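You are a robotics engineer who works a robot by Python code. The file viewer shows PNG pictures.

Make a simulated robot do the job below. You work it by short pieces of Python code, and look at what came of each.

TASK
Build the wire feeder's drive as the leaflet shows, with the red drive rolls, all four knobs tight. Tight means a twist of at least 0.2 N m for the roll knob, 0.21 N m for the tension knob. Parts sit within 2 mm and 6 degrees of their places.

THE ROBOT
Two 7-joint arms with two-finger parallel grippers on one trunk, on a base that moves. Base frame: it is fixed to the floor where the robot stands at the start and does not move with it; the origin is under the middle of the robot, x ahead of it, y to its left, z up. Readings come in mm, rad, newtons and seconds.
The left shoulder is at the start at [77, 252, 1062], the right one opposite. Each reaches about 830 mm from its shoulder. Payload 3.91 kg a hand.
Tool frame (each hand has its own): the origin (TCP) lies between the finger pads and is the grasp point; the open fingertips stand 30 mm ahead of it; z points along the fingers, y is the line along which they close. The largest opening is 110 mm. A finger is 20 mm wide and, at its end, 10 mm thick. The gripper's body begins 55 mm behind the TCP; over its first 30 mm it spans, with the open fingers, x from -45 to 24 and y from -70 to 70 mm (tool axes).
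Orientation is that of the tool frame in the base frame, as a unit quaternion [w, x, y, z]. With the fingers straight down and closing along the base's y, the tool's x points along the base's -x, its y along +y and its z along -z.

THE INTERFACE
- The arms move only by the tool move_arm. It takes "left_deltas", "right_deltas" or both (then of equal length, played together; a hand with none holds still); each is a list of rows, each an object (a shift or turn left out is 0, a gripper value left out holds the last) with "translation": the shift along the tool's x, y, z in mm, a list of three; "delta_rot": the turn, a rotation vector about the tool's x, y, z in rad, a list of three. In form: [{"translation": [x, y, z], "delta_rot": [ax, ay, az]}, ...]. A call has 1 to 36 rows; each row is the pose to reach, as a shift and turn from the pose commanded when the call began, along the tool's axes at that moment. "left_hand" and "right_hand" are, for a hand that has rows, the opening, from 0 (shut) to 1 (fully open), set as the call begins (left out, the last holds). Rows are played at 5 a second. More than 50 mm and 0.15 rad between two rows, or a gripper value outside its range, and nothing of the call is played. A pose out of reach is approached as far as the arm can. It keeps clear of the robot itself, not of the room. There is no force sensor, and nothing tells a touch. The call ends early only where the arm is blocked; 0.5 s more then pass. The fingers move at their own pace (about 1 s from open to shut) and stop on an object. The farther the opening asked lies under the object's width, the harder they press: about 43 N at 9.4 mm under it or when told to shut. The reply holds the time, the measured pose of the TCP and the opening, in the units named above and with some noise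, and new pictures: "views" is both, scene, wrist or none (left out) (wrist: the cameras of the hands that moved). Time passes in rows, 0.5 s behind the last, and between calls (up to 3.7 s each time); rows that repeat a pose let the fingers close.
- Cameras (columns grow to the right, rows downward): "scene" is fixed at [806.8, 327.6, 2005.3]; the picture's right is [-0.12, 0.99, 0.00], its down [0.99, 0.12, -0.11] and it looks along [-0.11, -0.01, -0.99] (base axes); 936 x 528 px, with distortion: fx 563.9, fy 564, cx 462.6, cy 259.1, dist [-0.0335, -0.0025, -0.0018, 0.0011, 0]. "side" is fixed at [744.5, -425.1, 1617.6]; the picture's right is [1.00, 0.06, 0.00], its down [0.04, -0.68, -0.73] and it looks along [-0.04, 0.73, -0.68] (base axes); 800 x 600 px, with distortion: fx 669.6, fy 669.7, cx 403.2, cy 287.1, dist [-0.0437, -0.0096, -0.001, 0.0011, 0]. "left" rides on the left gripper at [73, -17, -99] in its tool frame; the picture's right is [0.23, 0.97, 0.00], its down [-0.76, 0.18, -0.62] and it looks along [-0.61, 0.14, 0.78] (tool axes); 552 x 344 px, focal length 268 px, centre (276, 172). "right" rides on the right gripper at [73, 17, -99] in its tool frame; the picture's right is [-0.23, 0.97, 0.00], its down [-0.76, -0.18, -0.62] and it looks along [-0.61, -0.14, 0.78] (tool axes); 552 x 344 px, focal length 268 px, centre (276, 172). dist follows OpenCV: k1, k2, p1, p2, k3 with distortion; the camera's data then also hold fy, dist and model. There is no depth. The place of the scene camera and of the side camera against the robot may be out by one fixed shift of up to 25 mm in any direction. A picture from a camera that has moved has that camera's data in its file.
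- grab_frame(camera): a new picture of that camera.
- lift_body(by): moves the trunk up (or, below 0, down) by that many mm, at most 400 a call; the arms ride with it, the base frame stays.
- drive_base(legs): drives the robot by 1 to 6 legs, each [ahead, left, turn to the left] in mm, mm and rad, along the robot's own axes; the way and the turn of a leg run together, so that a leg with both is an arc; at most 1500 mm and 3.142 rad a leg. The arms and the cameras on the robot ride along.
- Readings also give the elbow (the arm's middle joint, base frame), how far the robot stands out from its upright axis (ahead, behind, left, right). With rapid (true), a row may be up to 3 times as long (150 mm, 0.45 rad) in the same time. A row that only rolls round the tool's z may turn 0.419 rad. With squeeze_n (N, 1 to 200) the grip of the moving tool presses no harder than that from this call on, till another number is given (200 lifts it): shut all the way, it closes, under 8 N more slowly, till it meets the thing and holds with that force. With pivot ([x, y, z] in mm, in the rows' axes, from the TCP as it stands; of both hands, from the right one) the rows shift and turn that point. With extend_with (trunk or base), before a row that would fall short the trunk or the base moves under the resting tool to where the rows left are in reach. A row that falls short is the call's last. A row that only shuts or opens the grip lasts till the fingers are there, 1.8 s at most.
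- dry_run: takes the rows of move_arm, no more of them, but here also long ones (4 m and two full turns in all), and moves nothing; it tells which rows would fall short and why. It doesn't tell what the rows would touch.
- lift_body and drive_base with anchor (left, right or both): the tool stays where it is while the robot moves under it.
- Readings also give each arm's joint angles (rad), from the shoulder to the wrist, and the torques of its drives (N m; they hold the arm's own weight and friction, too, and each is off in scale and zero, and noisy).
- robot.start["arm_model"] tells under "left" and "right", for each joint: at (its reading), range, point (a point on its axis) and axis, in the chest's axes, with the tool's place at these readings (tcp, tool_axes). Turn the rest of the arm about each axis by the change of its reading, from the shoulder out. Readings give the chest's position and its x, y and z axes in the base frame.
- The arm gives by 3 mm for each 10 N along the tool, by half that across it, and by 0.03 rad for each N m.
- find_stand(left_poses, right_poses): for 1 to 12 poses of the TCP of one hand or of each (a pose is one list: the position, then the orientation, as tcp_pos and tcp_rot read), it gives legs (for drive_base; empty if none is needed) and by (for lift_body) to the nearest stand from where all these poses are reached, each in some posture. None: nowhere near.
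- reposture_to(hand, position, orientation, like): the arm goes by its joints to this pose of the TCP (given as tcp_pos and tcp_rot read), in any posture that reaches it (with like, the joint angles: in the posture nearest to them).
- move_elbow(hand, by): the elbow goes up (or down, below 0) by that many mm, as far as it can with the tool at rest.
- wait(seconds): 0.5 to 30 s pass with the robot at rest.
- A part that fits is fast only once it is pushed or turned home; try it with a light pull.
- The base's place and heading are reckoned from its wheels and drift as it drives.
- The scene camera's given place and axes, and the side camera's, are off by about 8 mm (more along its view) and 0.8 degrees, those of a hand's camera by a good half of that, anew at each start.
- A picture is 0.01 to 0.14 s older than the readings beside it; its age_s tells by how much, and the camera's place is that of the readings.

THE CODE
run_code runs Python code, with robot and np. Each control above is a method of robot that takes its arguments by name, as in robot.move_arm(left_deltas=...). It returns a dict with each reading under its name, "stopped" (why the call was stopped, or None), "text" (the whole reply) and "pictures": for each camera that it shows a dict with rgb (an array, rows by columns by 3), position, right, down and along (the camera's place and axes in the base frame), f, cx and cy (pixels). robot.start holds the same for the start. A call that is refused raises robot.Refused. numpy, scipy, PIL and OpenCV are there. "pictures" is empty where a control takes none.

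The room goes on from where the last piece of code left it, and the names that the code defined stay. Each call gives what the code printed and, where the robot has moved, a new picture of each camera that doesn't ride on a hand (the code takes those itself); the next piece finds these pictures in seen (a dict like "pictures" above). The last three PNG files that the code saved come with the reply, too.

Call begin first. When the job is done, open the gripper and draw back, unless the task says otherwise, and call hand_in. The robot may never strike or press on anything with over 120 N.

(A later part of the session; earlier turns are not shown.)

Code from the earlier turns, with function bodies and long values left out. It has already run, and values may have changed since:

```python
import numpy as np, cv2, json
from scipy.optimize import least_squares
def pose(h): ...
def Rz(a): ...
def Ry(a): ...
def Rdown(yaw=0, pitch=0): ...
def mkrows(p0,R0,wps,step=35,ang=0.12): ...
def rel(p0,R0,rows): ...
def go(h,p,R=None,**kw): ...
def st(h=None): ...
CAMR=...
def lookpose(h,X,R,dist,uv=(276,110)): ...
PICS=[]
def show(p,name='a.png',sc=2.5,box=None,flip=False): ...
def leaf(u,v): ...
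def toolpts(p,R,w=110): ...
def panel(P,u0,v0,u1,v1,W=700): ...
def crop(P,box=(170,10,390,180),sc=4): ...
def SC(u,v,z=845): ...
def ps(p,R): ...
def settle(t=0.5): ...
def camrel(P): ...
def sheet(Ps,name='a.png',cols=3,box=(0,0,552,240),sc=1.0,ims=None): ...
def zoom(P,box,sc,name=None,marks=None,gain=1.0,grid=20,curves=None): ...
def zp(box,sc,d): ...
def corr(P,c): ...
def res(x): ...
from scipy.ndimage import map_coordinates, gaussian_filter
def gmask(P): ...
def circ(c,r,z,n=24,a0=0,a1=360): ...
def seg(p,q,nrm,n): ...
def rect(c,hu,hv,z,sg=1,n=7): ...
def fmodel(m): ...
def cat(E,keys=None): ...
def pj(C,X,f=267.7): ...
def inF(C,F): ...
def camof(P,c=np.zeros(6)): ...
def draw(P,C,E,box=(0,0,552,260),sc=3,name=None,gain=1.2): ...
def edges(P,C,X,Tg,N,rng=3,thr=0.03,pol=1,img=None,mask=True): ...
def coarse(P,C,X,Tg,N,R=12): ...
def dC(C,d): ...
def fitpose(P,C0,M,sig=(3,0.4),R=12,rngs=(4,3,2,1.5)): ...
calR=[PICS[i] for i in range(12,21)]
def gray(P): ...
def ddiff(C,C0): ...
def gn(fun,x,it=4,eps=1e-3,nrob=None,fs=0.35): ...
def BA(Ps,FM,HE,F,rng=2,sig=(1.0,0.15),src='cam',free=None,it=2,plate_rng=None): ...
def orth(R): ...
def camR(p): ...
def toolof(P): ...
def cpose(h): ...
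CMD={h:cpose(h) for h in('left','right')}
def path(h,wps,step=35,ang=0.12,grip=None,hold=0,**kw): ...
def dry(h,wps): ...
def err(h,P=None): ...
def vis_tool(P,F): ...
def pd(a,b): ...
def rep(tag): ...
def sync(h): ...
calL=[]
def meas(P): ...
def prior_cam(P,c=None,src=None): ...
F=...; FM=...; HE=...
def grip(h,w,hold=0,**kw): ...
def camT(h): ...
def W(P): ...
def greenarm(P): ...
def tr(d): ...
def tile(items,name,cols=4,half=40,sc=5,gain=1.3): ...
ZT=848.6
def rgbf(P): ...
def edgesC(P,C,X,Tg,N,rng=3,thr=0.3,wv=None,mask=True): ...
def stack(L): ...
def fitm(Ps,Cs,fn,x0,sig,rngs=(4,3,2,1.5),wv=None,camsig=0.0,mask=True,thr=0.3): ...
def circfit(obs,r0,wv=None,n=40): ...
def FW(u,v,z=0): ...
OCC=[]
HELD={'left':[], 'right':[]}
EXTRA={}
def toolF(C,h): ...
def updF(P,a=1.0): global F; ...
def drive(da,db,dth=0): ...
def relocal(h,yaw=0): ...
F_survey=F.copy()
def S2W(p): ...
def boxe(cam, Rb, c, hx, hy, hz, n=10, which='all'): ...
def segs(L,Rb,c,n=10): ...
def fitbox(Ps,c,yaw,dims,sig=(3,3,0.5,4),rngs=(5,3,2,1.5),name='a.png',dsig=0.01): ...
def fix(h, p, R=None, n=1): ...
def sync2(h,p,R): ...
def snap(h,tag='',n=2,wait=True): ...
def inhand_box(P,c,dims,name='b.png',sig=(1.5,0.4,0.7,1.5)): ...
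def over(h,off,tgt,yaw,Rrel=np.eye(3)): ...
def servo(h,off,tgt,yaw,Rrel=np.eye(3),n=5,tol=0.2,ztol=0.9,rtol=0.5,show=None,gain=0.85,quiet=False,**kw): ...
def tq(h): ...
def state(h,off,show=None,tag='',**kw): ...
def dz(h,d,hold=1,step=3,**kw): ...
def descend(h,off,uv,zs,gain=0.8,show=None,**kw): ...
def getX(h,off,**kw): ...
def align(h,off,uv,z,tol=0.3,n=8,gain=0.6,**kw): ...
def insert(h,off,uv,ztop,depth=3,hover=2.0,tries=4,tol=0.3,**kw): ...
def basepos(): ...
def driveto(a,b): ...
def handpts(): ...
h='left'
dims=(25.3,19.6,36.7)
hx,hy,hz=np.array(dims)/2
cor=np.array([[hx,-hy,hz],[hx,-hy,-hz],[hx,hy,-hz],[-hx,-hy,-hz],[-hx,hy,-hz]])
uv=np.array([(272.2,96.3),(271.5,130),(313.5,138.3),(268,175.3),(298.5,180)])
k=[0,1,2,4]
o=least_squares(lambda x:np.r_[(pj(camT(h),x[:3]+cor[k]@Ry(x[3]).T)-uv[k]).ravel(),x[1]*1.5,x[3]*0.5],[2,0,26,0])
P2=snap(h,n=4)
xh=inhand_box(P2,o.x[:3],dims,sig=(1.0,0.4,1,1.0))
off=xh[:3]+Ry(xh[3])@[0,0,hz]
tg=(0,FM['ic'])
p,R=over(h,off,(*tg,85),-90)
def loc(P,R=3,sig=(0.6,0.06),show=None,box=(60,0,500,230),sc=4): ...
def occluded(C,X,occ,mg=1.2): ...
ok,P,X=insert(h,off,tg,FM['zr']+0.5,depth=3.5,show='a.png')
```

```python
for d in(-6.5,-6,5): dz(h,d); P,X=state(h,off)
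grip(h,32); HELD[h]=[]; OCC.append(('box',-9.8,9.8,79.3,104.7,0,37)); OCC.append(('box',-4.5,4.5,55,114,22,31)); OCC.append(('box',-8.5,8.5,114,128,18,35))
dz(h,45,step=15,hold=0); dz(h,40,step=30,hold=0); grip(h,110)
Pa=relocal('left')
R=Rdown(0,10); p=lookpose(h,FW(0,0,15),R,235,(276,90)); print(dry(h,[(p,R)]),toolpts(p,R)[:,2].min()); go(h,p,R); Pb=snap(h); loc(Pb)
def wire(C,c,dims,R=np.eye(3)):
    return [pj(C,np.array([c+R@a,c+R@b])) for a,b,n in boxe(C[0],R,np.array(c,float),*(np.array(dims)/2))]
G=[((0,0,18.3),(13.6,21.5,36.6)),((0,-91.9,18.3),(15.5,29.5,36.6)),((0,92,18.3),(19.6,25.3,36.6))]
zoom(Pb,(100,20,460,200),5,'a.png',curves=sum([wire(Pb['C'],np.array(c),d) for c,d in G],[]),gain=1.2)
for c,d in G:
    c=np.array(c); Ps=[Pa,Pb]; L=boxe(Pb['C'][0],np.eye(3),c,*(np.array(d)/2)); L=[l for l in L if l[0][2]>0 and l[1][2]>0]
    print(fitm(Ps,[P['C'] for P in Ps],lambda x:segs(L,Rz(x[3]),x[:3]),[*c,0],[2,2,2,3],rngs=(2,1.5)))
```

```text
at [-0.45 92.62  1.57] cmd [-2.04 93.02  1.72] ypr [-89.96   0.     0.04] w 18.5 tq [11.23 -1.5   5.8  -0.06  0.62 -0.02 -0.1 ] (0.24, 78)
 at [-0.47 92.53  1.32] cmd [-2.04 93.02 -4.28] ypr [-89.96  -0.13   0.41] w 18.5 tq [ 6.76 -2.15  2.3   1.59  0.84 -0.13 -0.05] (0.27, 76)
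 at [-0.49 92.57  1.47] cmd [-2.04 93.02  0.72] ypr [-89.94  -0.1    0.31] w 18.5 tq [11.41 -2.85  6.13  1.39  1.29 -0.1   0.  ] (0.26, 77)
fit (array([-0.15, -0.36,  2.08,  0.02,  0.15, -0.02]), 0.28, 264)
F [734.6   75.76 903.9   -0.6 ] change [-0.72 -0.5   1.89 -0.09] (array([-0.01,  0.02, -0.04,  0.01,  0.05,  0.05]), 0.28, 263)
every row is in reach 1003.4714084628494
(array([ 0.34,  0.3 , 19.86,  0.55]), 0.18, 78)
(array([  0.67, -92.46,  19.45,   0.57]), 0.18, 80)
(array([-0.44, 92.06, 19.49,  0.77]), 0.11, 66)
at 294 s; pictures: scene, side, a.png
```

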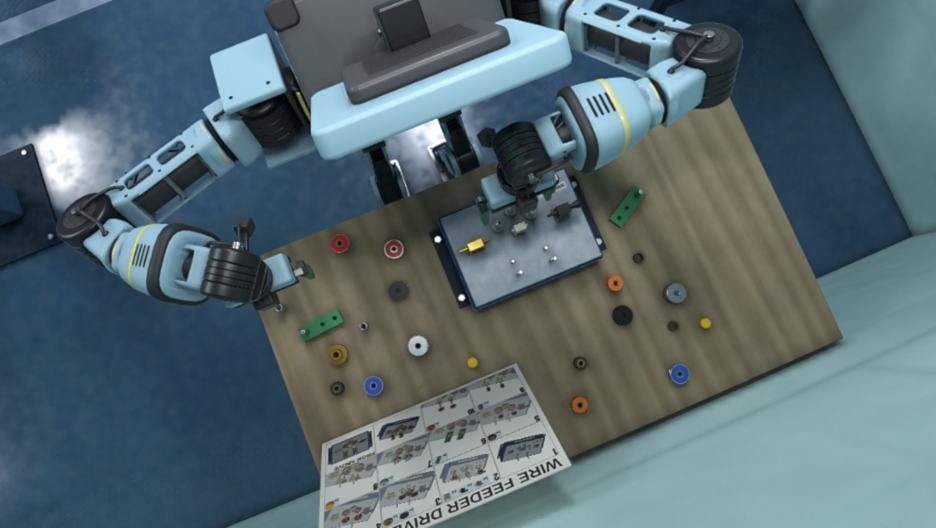

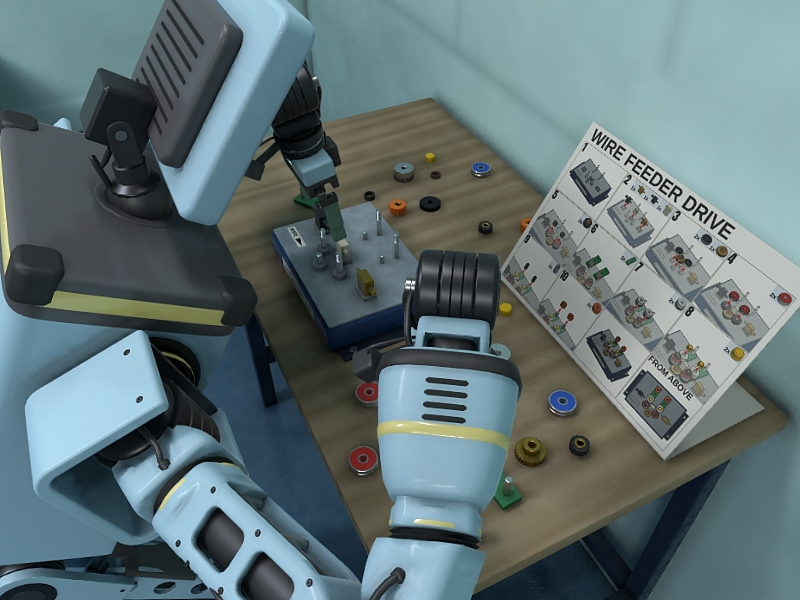

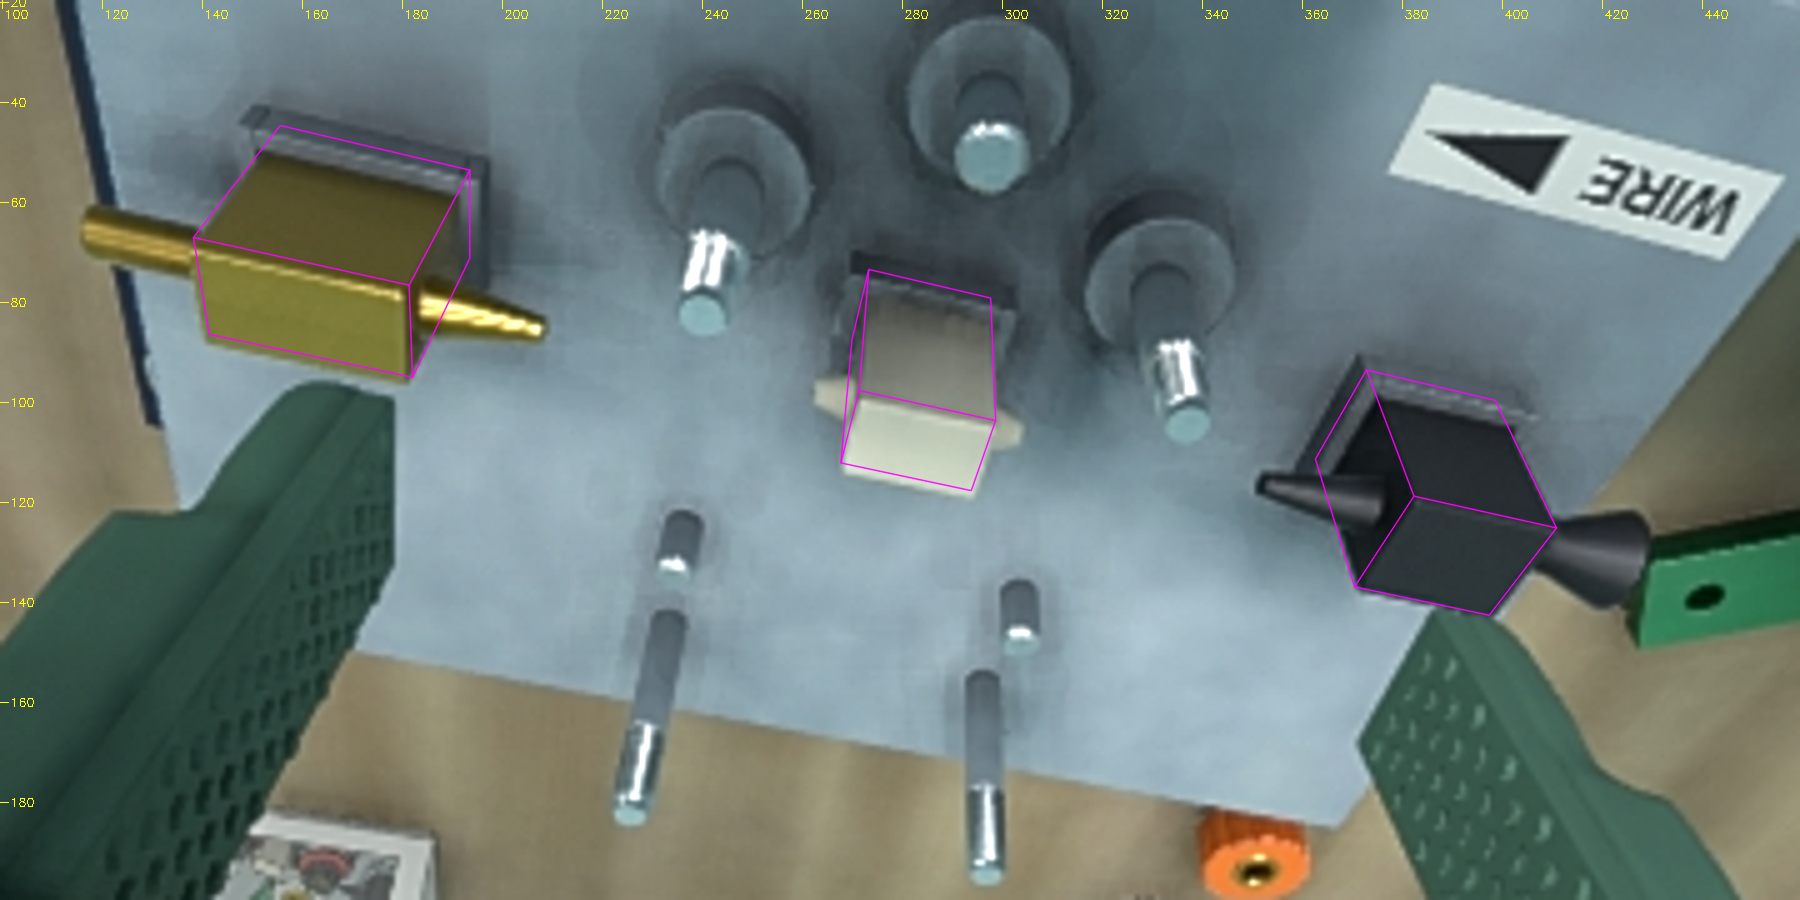

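```python
_fm0=fmodel
def fmodel(m):
    E=_fm0(m); X,Tg,N=E['label']; X=X.copy(); X[:,2]=m['zl']; E['label']=(X,Tg,N); return E
FM['zl']=0.3
HEb={k:v.copy() for k,v in HE.items()}; FMb=dict(FM); Fb=F_survey.copy()
for rng in(1.5,1.5): FMb,HEb,Fb=BA(calR+calL,FMb,HEb,Fb,rng,sig=(0.5,0.08))
print({k:(float(round(v,2)),float(round(v-FM[k],2))) for k,v in FMb.items()}); print(HE)
```

```text
rms 0.264 med 0.14 he {'right': array([-0.94,  1.99,  2.64,  0.41,  0.24, -0.05]), 'left': array([-3.98, -3.24,  2.44, -0.23,  0.04,  0.43])} sd [0.23 0.37 0.75 0.04 0.05 0.08] F [736.29  77.69 902.3   -0.5 ]
rms 0.263 med 0.141 he {'right': array([-0.95,  2.  ,  2.65,  0.42,  0.25, -0.05]), 'left': array([-3.98, -3.22,  2.46, -0.23,  0.04,  0.43])} sd [0.23 0.37 0.75 0.04 0.05 0.08] F [736.29  77.69 902.26  -0.5 ]
{'mu': (10.26, -0.0), 'mv': (14.22, 0.0), 'ou': (11.27, -0.0), 'ov': (18.23, -0.0), 'oc': (-91.92, 0.0), 'iu': (13.25, 0.0), 'iv': (16.26, 0.01), 'ic': (91.98, 0.02), 't': (2.78, -0.0), 'zr': (9.91, 0.46), 'Su': (-20.54, 0.0), 'Sv': (34.96, -0.01), 'Pu': (-41.99, -0.0), 'rb': (11.51, 0.0), 'zb': (10.14, 0.5), 'zbP': (10.19, 0.52), 'rt': (2.97, -0.0), 'zS': (49.28, 0.55), 'rP': (3.66, 0.01), 'zP': (28.31, 0.55), 'su': (55.32, 0.01), 'zs': (15.78, 0.43), 'rs': (3.63, -0.0), 'tu': (82.14, 0.02), 'zt': (55.33, 0.44), 'rtt': (2.9, 0.0), 'u0': (-79.85, -0.11), 'u1': (109.87, 0.27), 'v0': (-134.83, -0.23), 'v1': (135.1, 0.26), 'lu0': (-57.05, 0.03), 'lu1': (-42.92, -0.0), 'lv0': (65.0, -0.22), 'lv1': (125.22, -0.42), 'zl': (1.52, 1.22)}
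{'right': array([-1.13,  1.95,  2.5 ,  0.37,  0.23, -0.06]), 'left': array([-4.3 , -3.4 ,  2.25, -0.27,  0.03,  0.42])}
at 294 s; pictures: none, as the robot has not moved
```

```python
FM=FMb; HE={k:v.copy() for k,v in HEb.items()}
HE['left'][:3]+=CAMR['left'].T@np.array([0,-0.35,0]); HE['right'][:3]+=CAMR['right'].T@np.array([0,-0.25,0])
F[2]=902.3; F_survey[2]=902.3; Z0=1.3; ZB=10.15
OCC=[(o[0],*o[1:5],o[5],o[6]+1.4) for o in OCC]
go('left',[780,340,1040],Rdown(0))
def fitround(Ps,Cs,c,circles,sig=(3,3,0.3),rngs=(6,4,2,1.5),name='a.png',mask=True,half=50,sc=7,coarseR=0):
    # circles: list of (r, dz, colour weights or None, a0, a1)
    c=np.array(c,float)
    def fn(x): return stack([circ(x[:2],k[0],x[2]+k[1],int(max(16,min(48,k[0]*4))),*(k[3:5] if len(k)>3 else (0,360))) for k in circles])
    wv=np.vstack([np.tile(np.array(k[2],float)/np.linalg.norm(k[2]),(int(max(16,min(48,k[0]*4))),1)) for k in circles]) if circles[0][2] is not None else None
    if coarseR:
        best=(-1,c)
        for dx in np.arange(-coarseR,coarseR+.1,1.5):
            for dy in np.arange(-coarseR,coarseR+.1,1.5):
                cc=c+[dx,dy,0]; ok,q,n,b=edgesC(Ps[0],Cs[0],*fn(cc),1.5,wv=wv,mask=mask); s_=np.clip(b[ok],0,2).sum()
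                if s_>best[0]: best=(s_,cc)
        c=best[1]; rngs=(3,2,1.5)
    x,e,n=fitm(Ps,Cs,fn,c,sig,rngs=rngs,wv=wv,mask=mask)
    if name:
        uv=pj(Cs[0],fn(x)[0]); m=pj(Cs[0],x[None])[0]; zoom(Ps[0],(m[0]-half,m[1]-half,m[0]+half,m[1]+half),sc,name,marks=uv,gain=1.4)
    print('round',x,e,n); return x
def teeth(P,C,c,r=20.9,N=None,sel=None,wv=(1,1,1),zs=1):
    t=np.radians(np.arange(0,360,0.5)); g=sum(w*im for w,im in zip(wv,rgbf(P))); v=0
    for rr in(r-0.4,r,r+0.4):
        uv=pj(C,np.c_[c[0]+rr*np.cos(t),c[1]+rr*np.sin(t),c[2]+0*t]); v=v+map_coordinates(g,[uv[:,1],uv[:,0]],order=1,mode='nearest')/3
    ok=gmask(P)[np.clip(uv[:,1].astype(int),0,343),np.clip(uv[:,0].astype(int),0,551)].astype(float)
    if sel is not None: ok*=(((np.degrees(t)-sel[0])%360)<(sel[1]-sel[0]))
    v=v-gaussian_filter(v,16,mode='wrap'); ok=gaussian_filter(ok,3,mode='wrap')*ok
    if N is None: return {n:float(np.round(abs((v*ok*np.exp(-1j*n*t)).sum())/ok.sum(),2)) for n in range(27,38)}
    z=(v*ok*np.exp(-1j*N*t)).sum()/ok.sum(); return float(-np.degrees(np.angle(z))/N%(360/N)),float(abs(z))
h='right'; c=S2W([824.1,-351.9,ZT+20.5])
R=Rdown(0); path(h,[([c[0],c[1],1000],R),([c[0],c[1],950],R)],grip=40/110); fix(h,[c[0],c[1],915],R)
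P=snap(h); x=fitround([P],[prior_cam(P)],c,[(5.5,0,None),(10.5,0,None)],coarseR=5)
print(teeth(P,prior_cam(P),[x[0],x[1],ZT+8.8]))
print(teeth(PICS[67],prior_cam(PICS[67]),[752.07,-189.73,ZT+8.8]))
```

```text
round [ 822.85 -353.13  869.21] 0.42 54
{27: 0.19, 28: 0.27, 29: 0.6, 30: 0.53, 31: 0.38, 32: 0.06, 33: 0.21, 34: 0.09, 35: 0.11, 36: 0.02, 37: 0.03}
{27: 0.11, 28: 0.19, 29: 0.63, 30: 0.74, 31: 0.21, 32: 0.26, 33: 0.21, 34: 0.09, 35: 0.04, 36: 0.05, 37: 0.03}
at 300 s; pictures: scene, side, a.png
```

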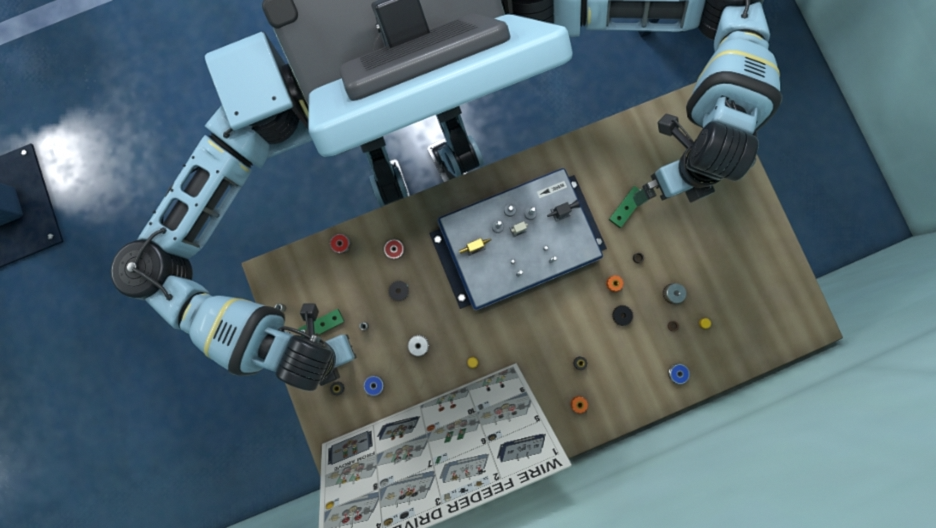

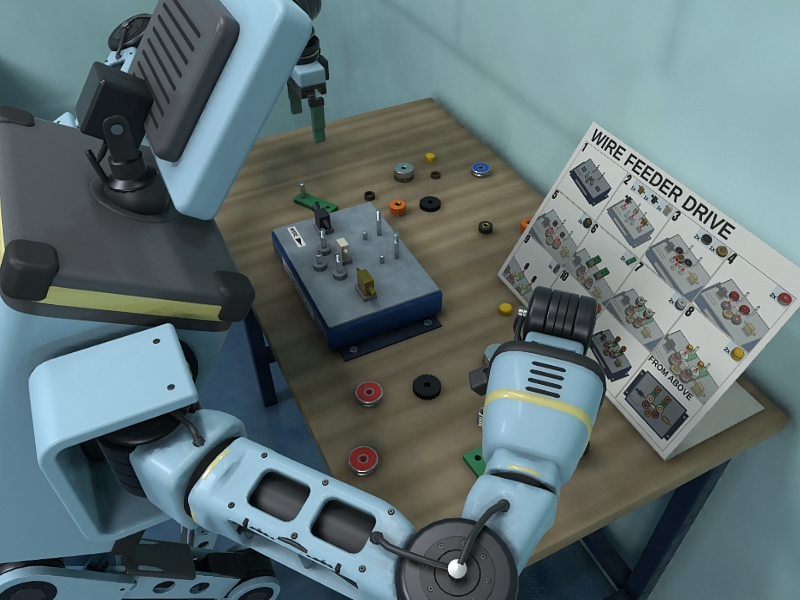

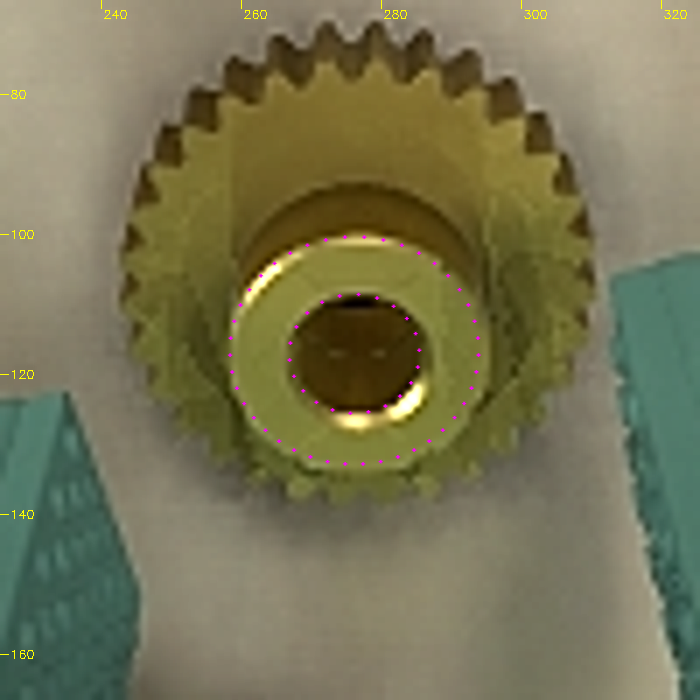

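```python
def gearcurve(c,z,ph,n=240,a0=0,a1=360):
    t=np.linspace(a0,a1,n,endpoint=False); 
    f=lambda t:np.interp(np.abs(((t-ph+6)%12)-6),[0,1.3,4.3,6],[21.8,21.8,18.9,18.9])
    pt=lambda t:np.c_[c[0]+f(t)*np.cos(np.radians(t)),c[1]+f(t)*np.sin(np.radians(t)),z+0*t]
    X=pt(t); Tg=pt(t+0.3)-pt(t-0.3); Tg/=np.linalg.norm(Tg,axis=1)[:,None]; return X,Tg,np.c_[Tg[:,1],-Tg[:,0],0*t]
C=prior_cam(P)
xx,e,n=fitm([P],[C],lambda x:stack([circ(x[:2],x[3],ZT+20.5,32),circ(x[:2],x[4],ZT+20,48)]),[x[0]+0.5,x[1]+0.4,0,6,11],[2,2,1,1,1],rngs=(1.5,1.5,1.2)); print(xx,e)
ph,amp=teeth(P,C,[xx[0],xx[1],ZT+8.9],20.3,30,sel=(120,240)); print(ph,amp,teeth(P,C,[xx[0],xx[1],ZT+8.9],20.3,30,sel=(-60,60),wv=(1,1,-2)))
zoom(P,(226,60,326,150),9,'a.png',curves=[pj(C,gearcurve(xx,ZT+8.9,ph,720)[0]),pj(C,circ(xx,xx[3],ZT+20.5,60)[0]),pj(C,circ(xx,xx[4],ZT+20,60)[0])],gain=1.4);
def pickdown(h,xy,ztip,R=None,tol=0.5):
    R=CMD[h][1] if R is None else R; p=np.array([xy[0],xy[1],ztip+30])
    go(h,p+[0,0,3],R,step=12)
    a=cpose(h);b=pose(h); e=p+[0,0,3]-(a[0]+b[0])/2; go(h,p+e*[0.7,0.7,0.7],R,hold=1); sync2(h,p,R)
    P=snap(h); print('pickdown err',P['ms'][0]-p); return P
P0=pickdown(h,xx,ZT+11)
x=fitround([P0],[prior_cam(P0)],[xx[0],xx[1],ZT+20.5],[(xx[3],0,None),(xx[4],-0.5,None)],rngs=(2.5,2,1.5),name=None); it=P0['ms'][1].T@(x-P0['ms'][0]); print('in tool',it)
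```

```text
[ 823.7  -352.9     0.      6.19   11.16] 0.14
6.6972886717251505 1.4323567015937657 (6.922508283936276, 0.3339762959759108)
pickdown err [ 0.01  0.27 -1.2 ]
round [ 822.93 -353.24  868.95] 0.16 67
in tool [ 0.88 -0.56 19.45]
at 302 s; pictures: scene, side, a.png
```

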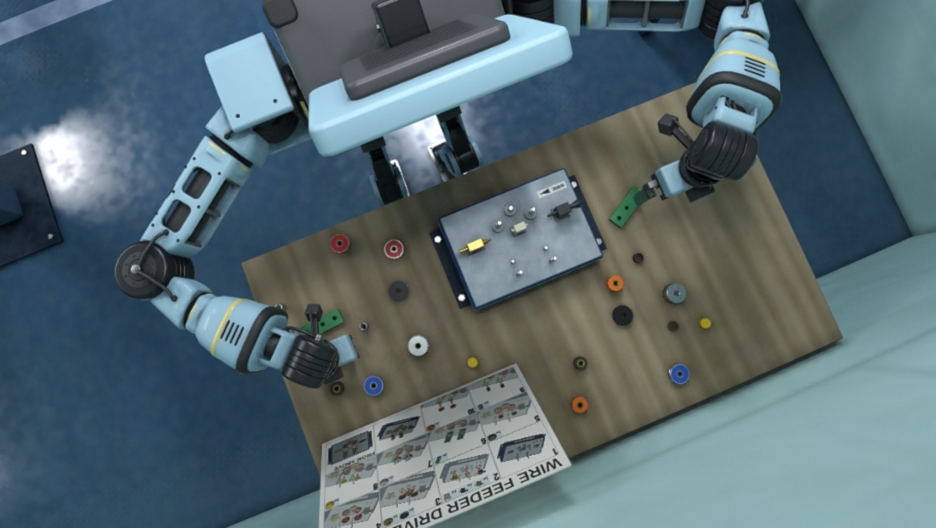

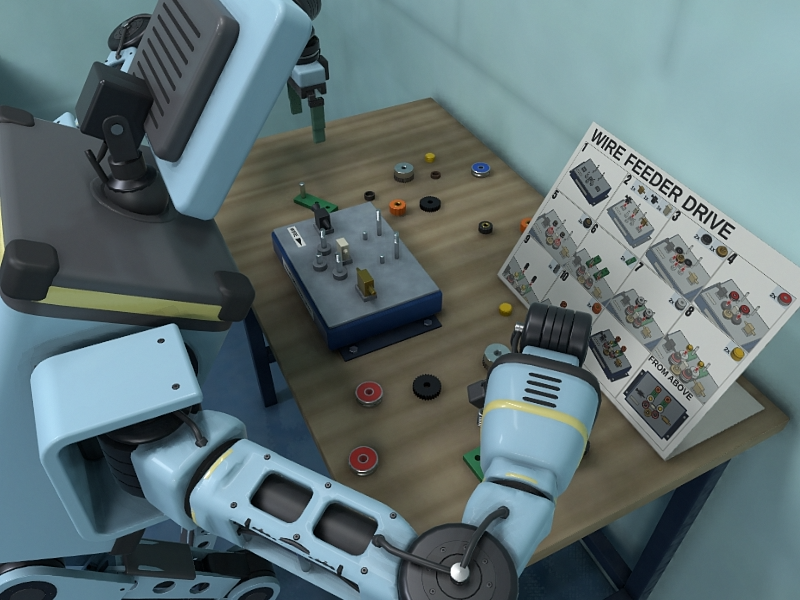

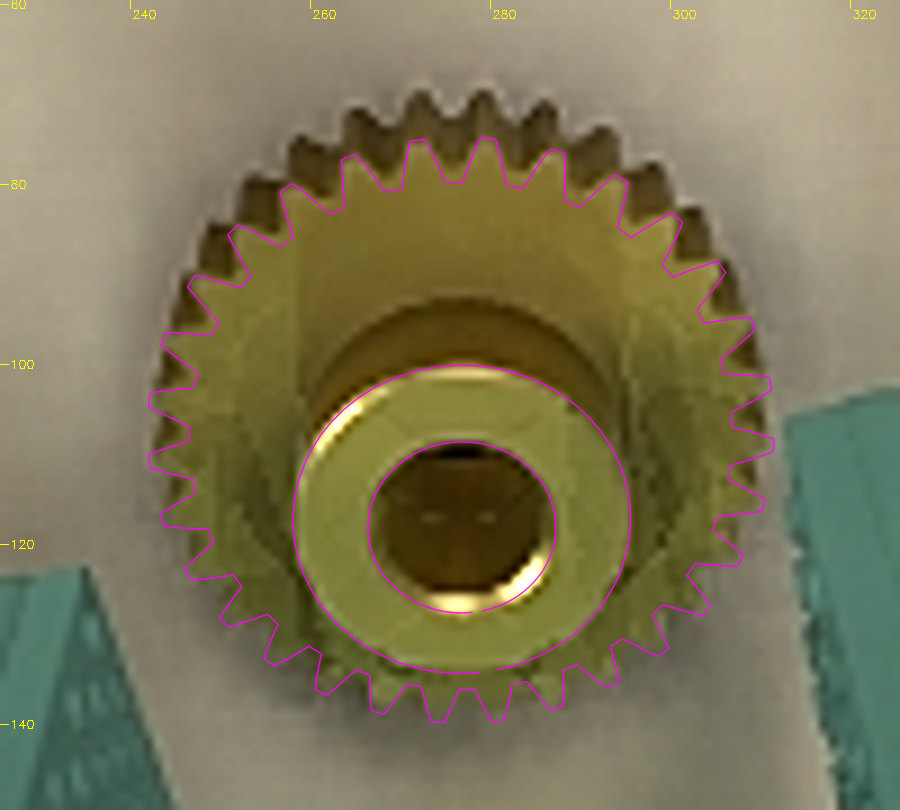

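```python
grip(h,0,hold=1); P1=snap(h); print(P1['w'],P1['ms'][0])
dz(h,60,step=20,hold=0); P2=snap(h,n=3); print(P2['w'])
def inhand_round(P,c,circles,name='b.png',sig=(1.5,0.3,0.4),**kw):
    # tool frame: z grows downward, so the height offsets change sign
    return fitround([P],[camT(P['hand'])],c,[(k[0],-k[1],*k[2:]) for k in circles],sig=sig,name=name,**kw)
ztop=(P1['ms'][0][2]+P0['ms'][0][2])/2-ZT-20.5
xh=inhand_round(P2,[it[0],0,ztop],[(6.15,0,None),(11.1,-0.5,None,-50,50),(11.1,-0.5,None,130,230)],rngs=(2,1.5,1.2)); print(ztop)
```

```text
20.8 [ 823.6  -352.17  888.78]
20.8
round [ 0.72 -0.16 19.51] 0.1 106
19.488064680158345
at 305 s; pictures: scene, side, b.png
```

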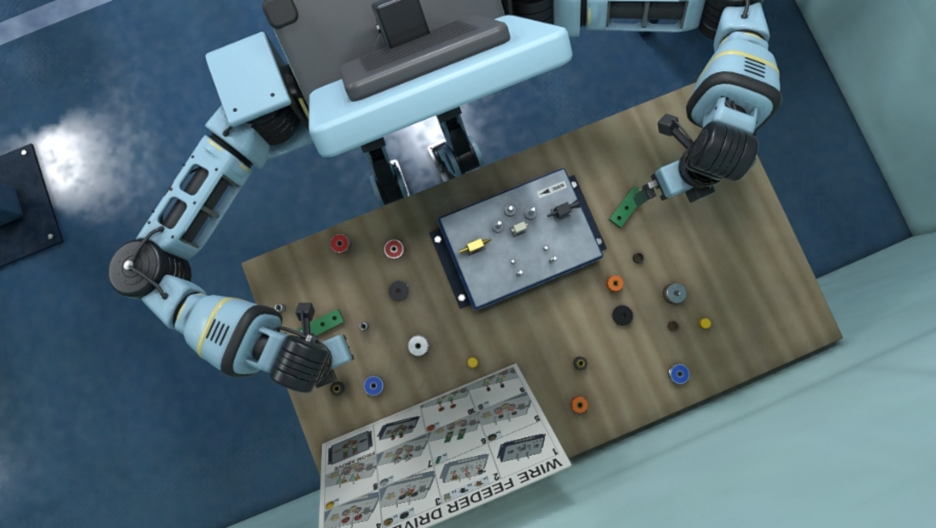

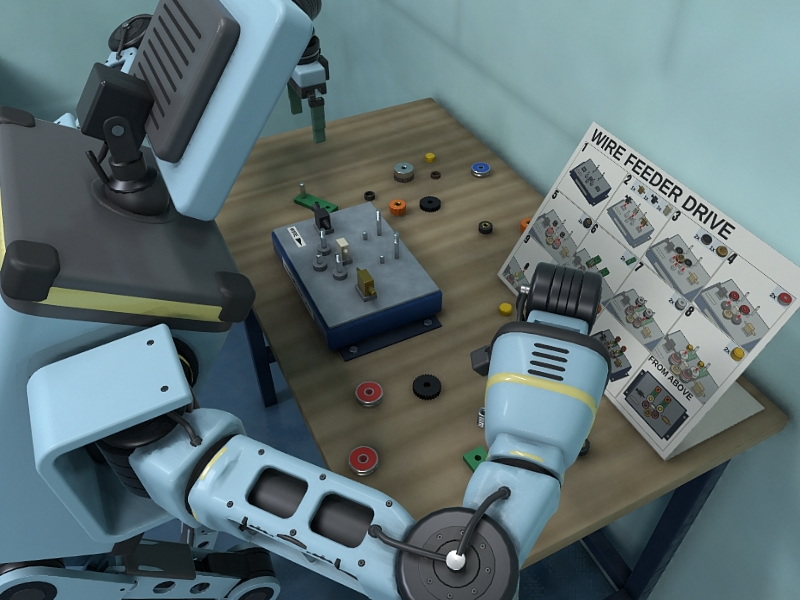

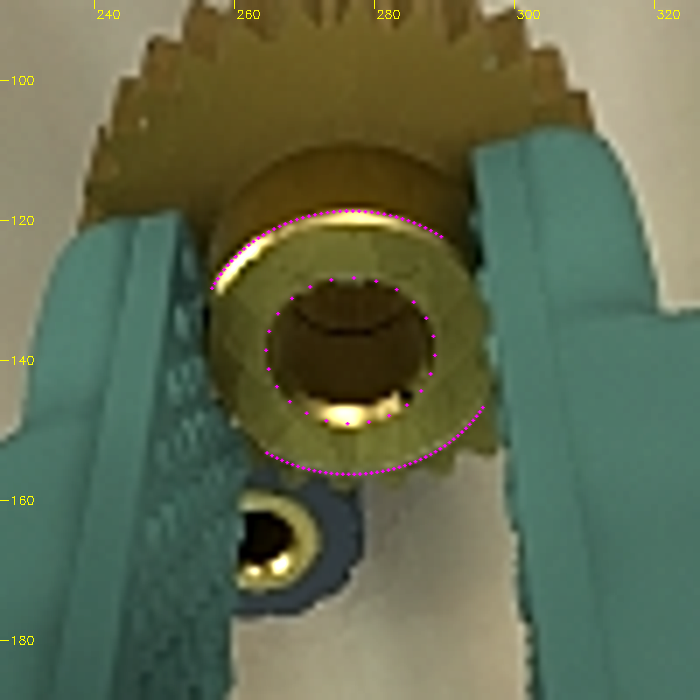

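```python
off=xh+[0,0.05,20.5]
HELD[h]=[('tcyl',xh[0],0,21.9,off[2]-8.9,off[2]),('tcyl',xh[0],0,11,xh[2],off[2])]
def approach(h,off,uv,zhi,zlo,yaw,Rrel=np.eye(3),via=None):
    p,R=over(h,off,(*uv,zhi),yaw,Rrel); p0=CMD[h][0]; zt=max(p0[2],p[2],902.3+70+off[2])
    wp=[([p0[0],p0[1],zt],None)] if zt>p0[2]+1 else []
    wp+=(via or [])+[([p[0],p[1],zt],R),(p,R)]
    t=dry(h,wp+[(p-[0,0,zhi-zlo+25],R)])
    assert 'every' in t,t
    r=path(h,wp); assert not r.get('bad'); fix(h,p,R)
    P,X=servo(h,off,(*uv,zhi),yaw,Rrel,n=1,rtol=0.3,R=5,sig=(1.2,0.08))
    dz(h,zlo-X[2],step=15,hold=0)
tg=(FM['Pu'],0)
approach(h,off,tg,70,38,0)
ok,P,X=insert(h,off,tg,FM['zP'],depth=4,hover=2.5,tol=0.4,show='a.png'); print(ok)
```

```text
servo 0 err [-0.87  0.07  0.23] rot [ 0.3  -0.07 -0.29] (0.25, 161)
  servo 1 err [-0.32 -0.13  0.36] rot [ 0.15  0.02 -0.17] (0.23, 157)
  aligned 6 [-42.29   0.25  30.51] err [ 0.3  -0.25  0.3 ] (0.35, 118)
  try 0 [-41.08  -0.08  24.36] lag 0.05 tq [24.23  1.03 10.32 -1.75 -0.14 -0.05 -0.04]
True
at 315 s; pictures: scene, side, a.png
```

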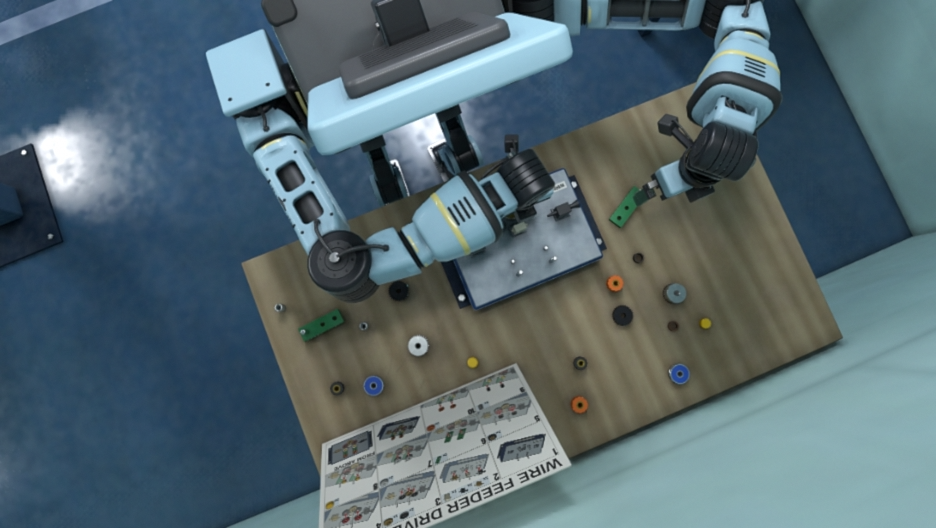

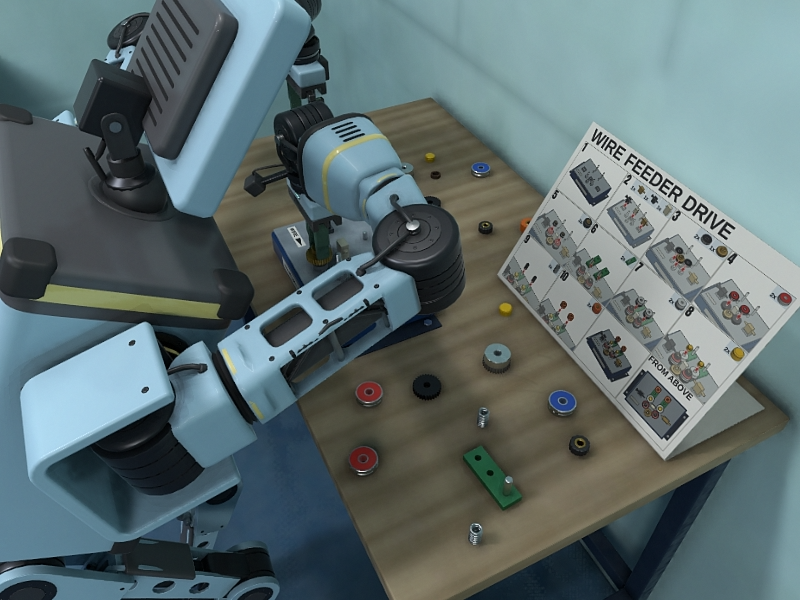

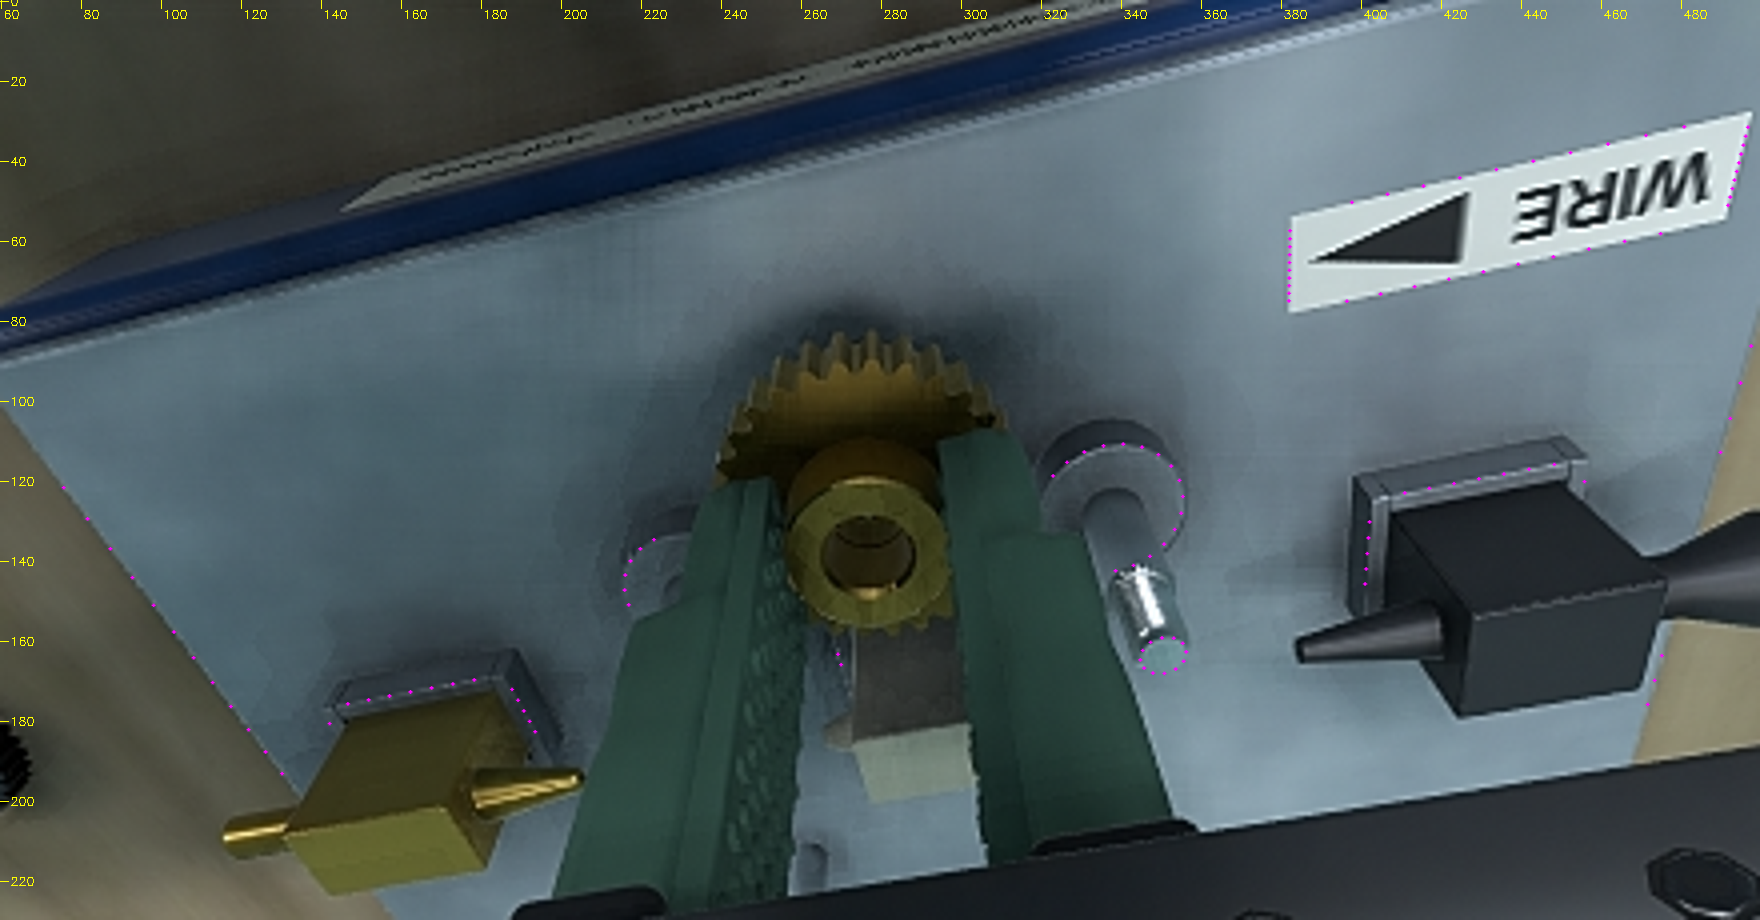

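```python
def lower(h,off,zt,maxlag=3.5,step=4,X=None,**kw):
    # lower until the part stops; lag = commanded travel minus real travel
    P,X=getX(h,off,**kw); z0=X[2]; c=0
    while True:
        d=min(step,max(1.5,(z0-c)-zt+1.0)); dz(h,-d); c+=d; P,X=getX(h,off,**kw); lag=X[2]-(z0-c)
        print('  z',X,'lag %.1f'%lag,'tq',tq(h),P['fit'][1:])
        if lag>maxlag or X[2]<zt-3: return P,X,lag
P,X,lag=lower(h,off,ZB,maxlag=5)
for d in(lag,2,2): dz(h,d); P,X=state(h,off)
```

```text
z [-41.05  -0.3   20.95] lag 0.6 tq [23.75  1.25  9.71 -2.04 -0.14  0.04 -0.04] (0.35, 117)
  z [-41.37  -0.48  16.18] lag -0.2 tq [23.92  2.03 10.31 -1.53 -0.03  0.42 -0.02] (0.33, 116)
  z [-41.37  -0.45  13.09] lag 0.7 tq [23.71  0.99  9.98 -1.85 -0.2   0.16 -0.06] (0.31, 116)
  z [-41.32  -0.42  12.76] lag 3.6 tq [21.62  0.19  6.64 -1.46  0.   -0.1  -0.03] (0.33, 115)
  z [-41.31  -0.41  12.73] lag 5.1 tq [20.11  0.27  6.14 -1.12 -0.06 -0.2  -0.04] (0.34, 116)
 at [-41.91  -0.25  12.74] cmd [-41.99   0.22  12.29] ypr [-0.06 -0.15  0.14] w 20.7 tq [22.73  1.02 10.23 -0.73  0.09 -0.4  -0.05] (0.32, 115)
 at [-41.84  -0.17  13.33] cmd [-41.99   0.22  14.29] ypr [ 0.01 -0.03  0.15] w 20.7 tq [25.52  1.56 11.2  -1.39  0.08 -0.02 -0.02] (0.33, 115)
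 at [-41.87  -0.23  16.37] cmd [-41.99   0.22  16.29] ypr [-0.02 -0.01  0.19] w 20.7 tq [24.87  1.46 10.77 -1.83  0.05 -0.05 -0.08] (0.36, 114)
at 321 s; pictures: scene, side
```

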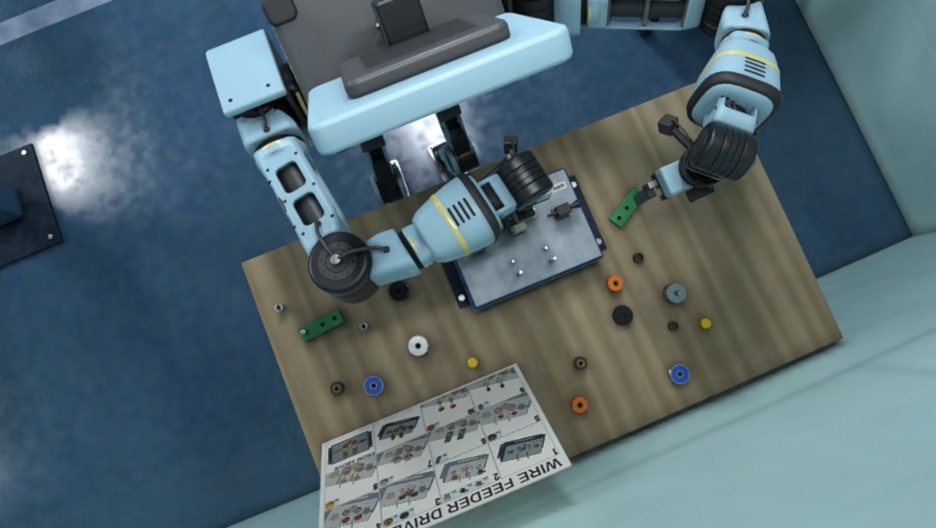

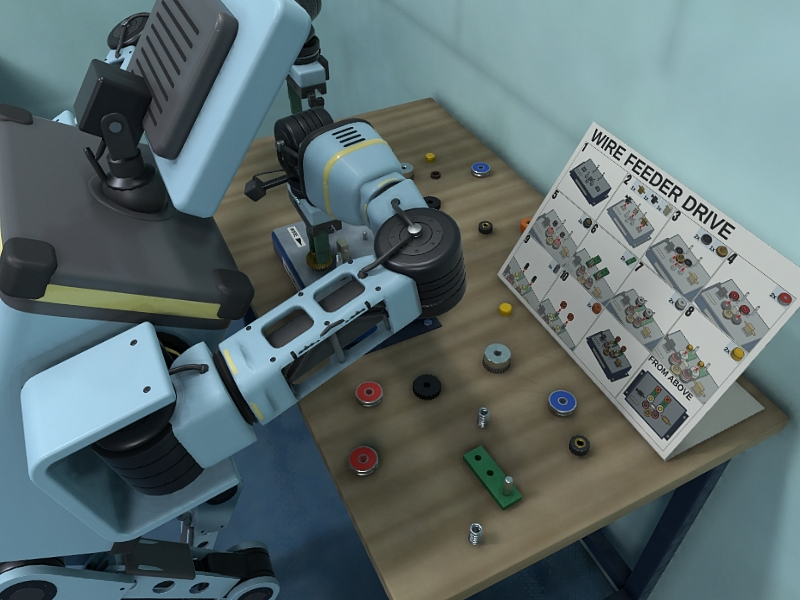

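```python
dz(h,-3.5); P,X=state(h,off)
for d in(-5,-3,-3,-3): dz(h,d); P,X=state(h,off)
xh2=inhand_round(P,xh,[(6.15,0,None),(11.1,-0.5,None,-50,50),(11.1,-0.5,None,130,230)],rngs=(2,1.5,1.2),sig=(0.3,0.3,2))
for d in(7,6): dz(h,d); P,X=state(h,off)
```

```text
at [-41.17  -0.3   13.68] cmd [-41.99   0.22  12.79] ypr [-0.03 -0.06  0.19] w 20.7 tq [24.35  1.43 10.32 -1.44 -0.21 -0.09 -0.02] (0.34, 118)
 at [-41.51  -0.44  12.71] cmd [-41.99   0.22   7.79] ypr [-0.11 -0.31  0.12] w 20.7 tq [20.05 -0.44  6.92 -1.04  0.37 -0.34 -0.08] (0.34, 114)
 at [-41.62  -0.39  12.69] cmd [-41.99   0.22   4.79] ypr [-0.22 -0.36  0.17] w 20.7 tq [16.21 -0.15  4.14  0.06  0.35 -0.77 -0.04] (0.3, 114)
 at [-41.62  -0.37  12.67] cmd [-41.99   0.22   1.79] ypr [-0.25 -0.36  0.21] w 20.7 tq [12.87 -1.6   1.38 -0.59  0.09 -1.33 -0.11] (0.31, 114)
 at [-41.57  -0.33  12.47] cmd [-41.99   0.22  -1.21] ypr [-0.36 -0.41  0.3 ] w 20.7 tq [10.74 -2.19 -1.04  0.2   0.25 -1.21 -0.14] (0.32, 115)
round [ 0.58 -0.17 19.46] 0.09 102
 at [-41.57  -0.32  12.45] cmd [-41.99   0.22   5.79] ypr [-0.31 -0.41  0.29] w 20.7 tq [17.32 -0.17  5.13 -1.12  0.17 -0.67 -0.15] (0.34, 117)
 at [-41.59  -0.43  12.52] cmd [-41.99   0.22  11.79] ypr [-0.06 -0.18  0.31] w 20.7 tq [22.99  1.45  9.75 -0.89  0.19  0.41 -0.02] (0.31, 115)
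at 325 s; pictures: scene, side, b.png
```

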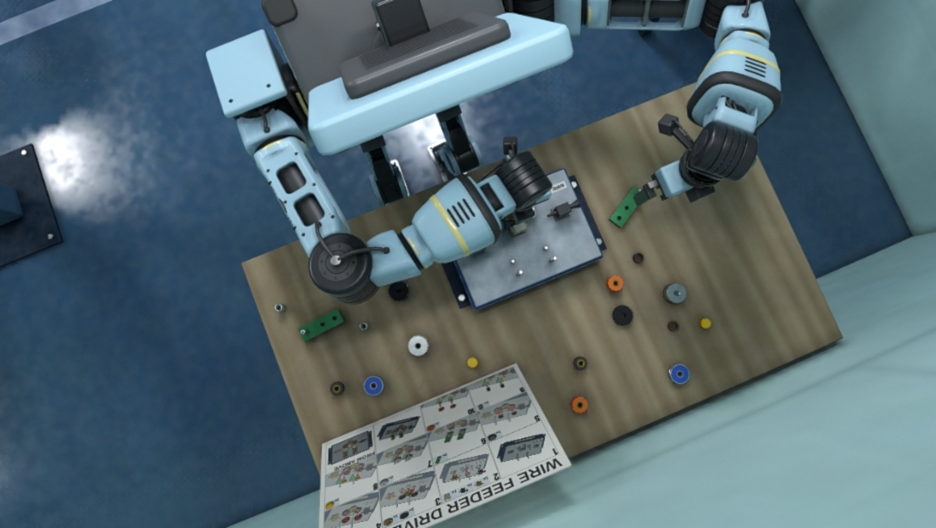

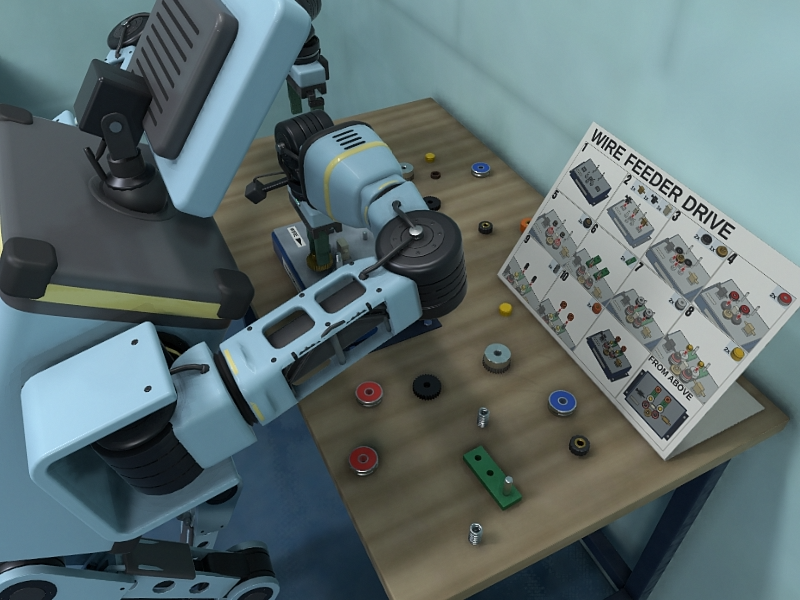

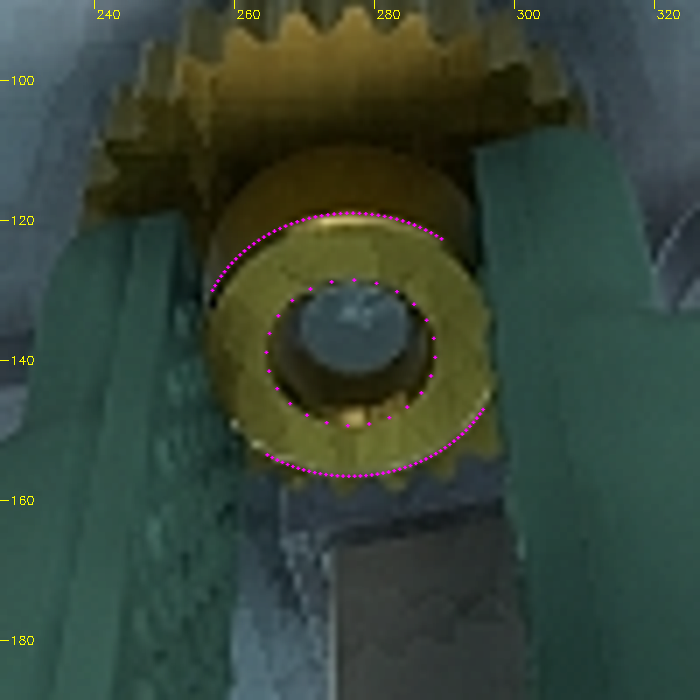

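```python
grip(h,32); HELD[h]=[]; OCC.append(('cyl',FM['Pu'],0,21.9,10,20)); OCC.append(('cyl',FM['Pu'],0,11,10,32))
dz(h,40,step=15,hold=0); dz(h,20,step=30,hold=0); grip(h,110)
def views(h,tgt,specs,zmin=975):
    out=[]
    for yaw,pit,d in specs:
        R=Rdown(yaw,pit); p=lookpose(h,FW(*tgt),R,d,(276,90)); t=dry(h,[(p,R)]); z=toolpts(p,R)[:,2].min()
        if 'every' not in t or z<zmin: print('skip',yaw,pit,z,t); continue
        go(h,p,R); P=snap(h); loc(P,R=4,sig=(1,0.08)); out.append(P)
    return out
V=views(h,(-35,0,20),[(0,-15,215),(-70,10,225),(-140,5,220)])
Cs=[P['C'] for P in V]; print([P['fit'][1:] for P in V])
xp=fitround(V,Cs,[-42,0,32],[(6.15,0,None),(11.1,-0.5,None)],sig=(1,1,2),rngs=(2,1.5,1.2),name='a.png')
Ps=[PICS[i] for i in(68,69,70,71)]
fitround(Ps,[prior_cam(P) for P in Ps],[824.1,-351.9,ZT+21],[(6.15,0,None),(11.1,-0.5,None)],sig=(1,1,2),rngs=(2,1.5,1.2),name=None)
for k,sg in(('L',1),('R',-1)): fitround(V,Cs,[FM['Su'],sg*FM['Sv'],10.2],[(11.5,0,(1,1,1))],sig=(1,1,2),rngs=(2,1.5,1.2),name=None)
for P in V: print([teeth(P,P['C'],[xp[0],xp[1],z],20.3,30,wv=(1,1,-1.5)) for z in(18,19,20,21)])
```

```text
skip -70 10 998.3364237299232 right hand would fall short: row 4 (row 4: the arm would meet the robot's body; short by 5.0 mm and 0.157 rad; the last pose is in reach with the trunk moved by 50.0 mm; with extend_with the robot looks for a place from which the rows are in reach)
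[(0.27, 191), (0.24, 148)]
round [-41.94  -0.36  33.13] 0.26 118
round [ 824.45 -351.94  869.72] 0.29 222
round [-20.7   34.92  10.1 ] 0.12 86
round [-20.69 -35.04  10.34] 0.11 67
[(9.980369115126479, 0.6836241257611265), (9.983289196236168, 0.7435306672783007), (9.984541924984393, 0.7927602029035139), (9.982438256472298, 0.8277105187681137)]
[(2.3426233546195596, 0.02483145342291321), (10.42746837630219, 0.10353698224329669), (10.130628168273363, 0.22232176286904132), (10.001369077300161, 0.27867045512644995)]
at 335 s; pictures: scene, side, a.png
```

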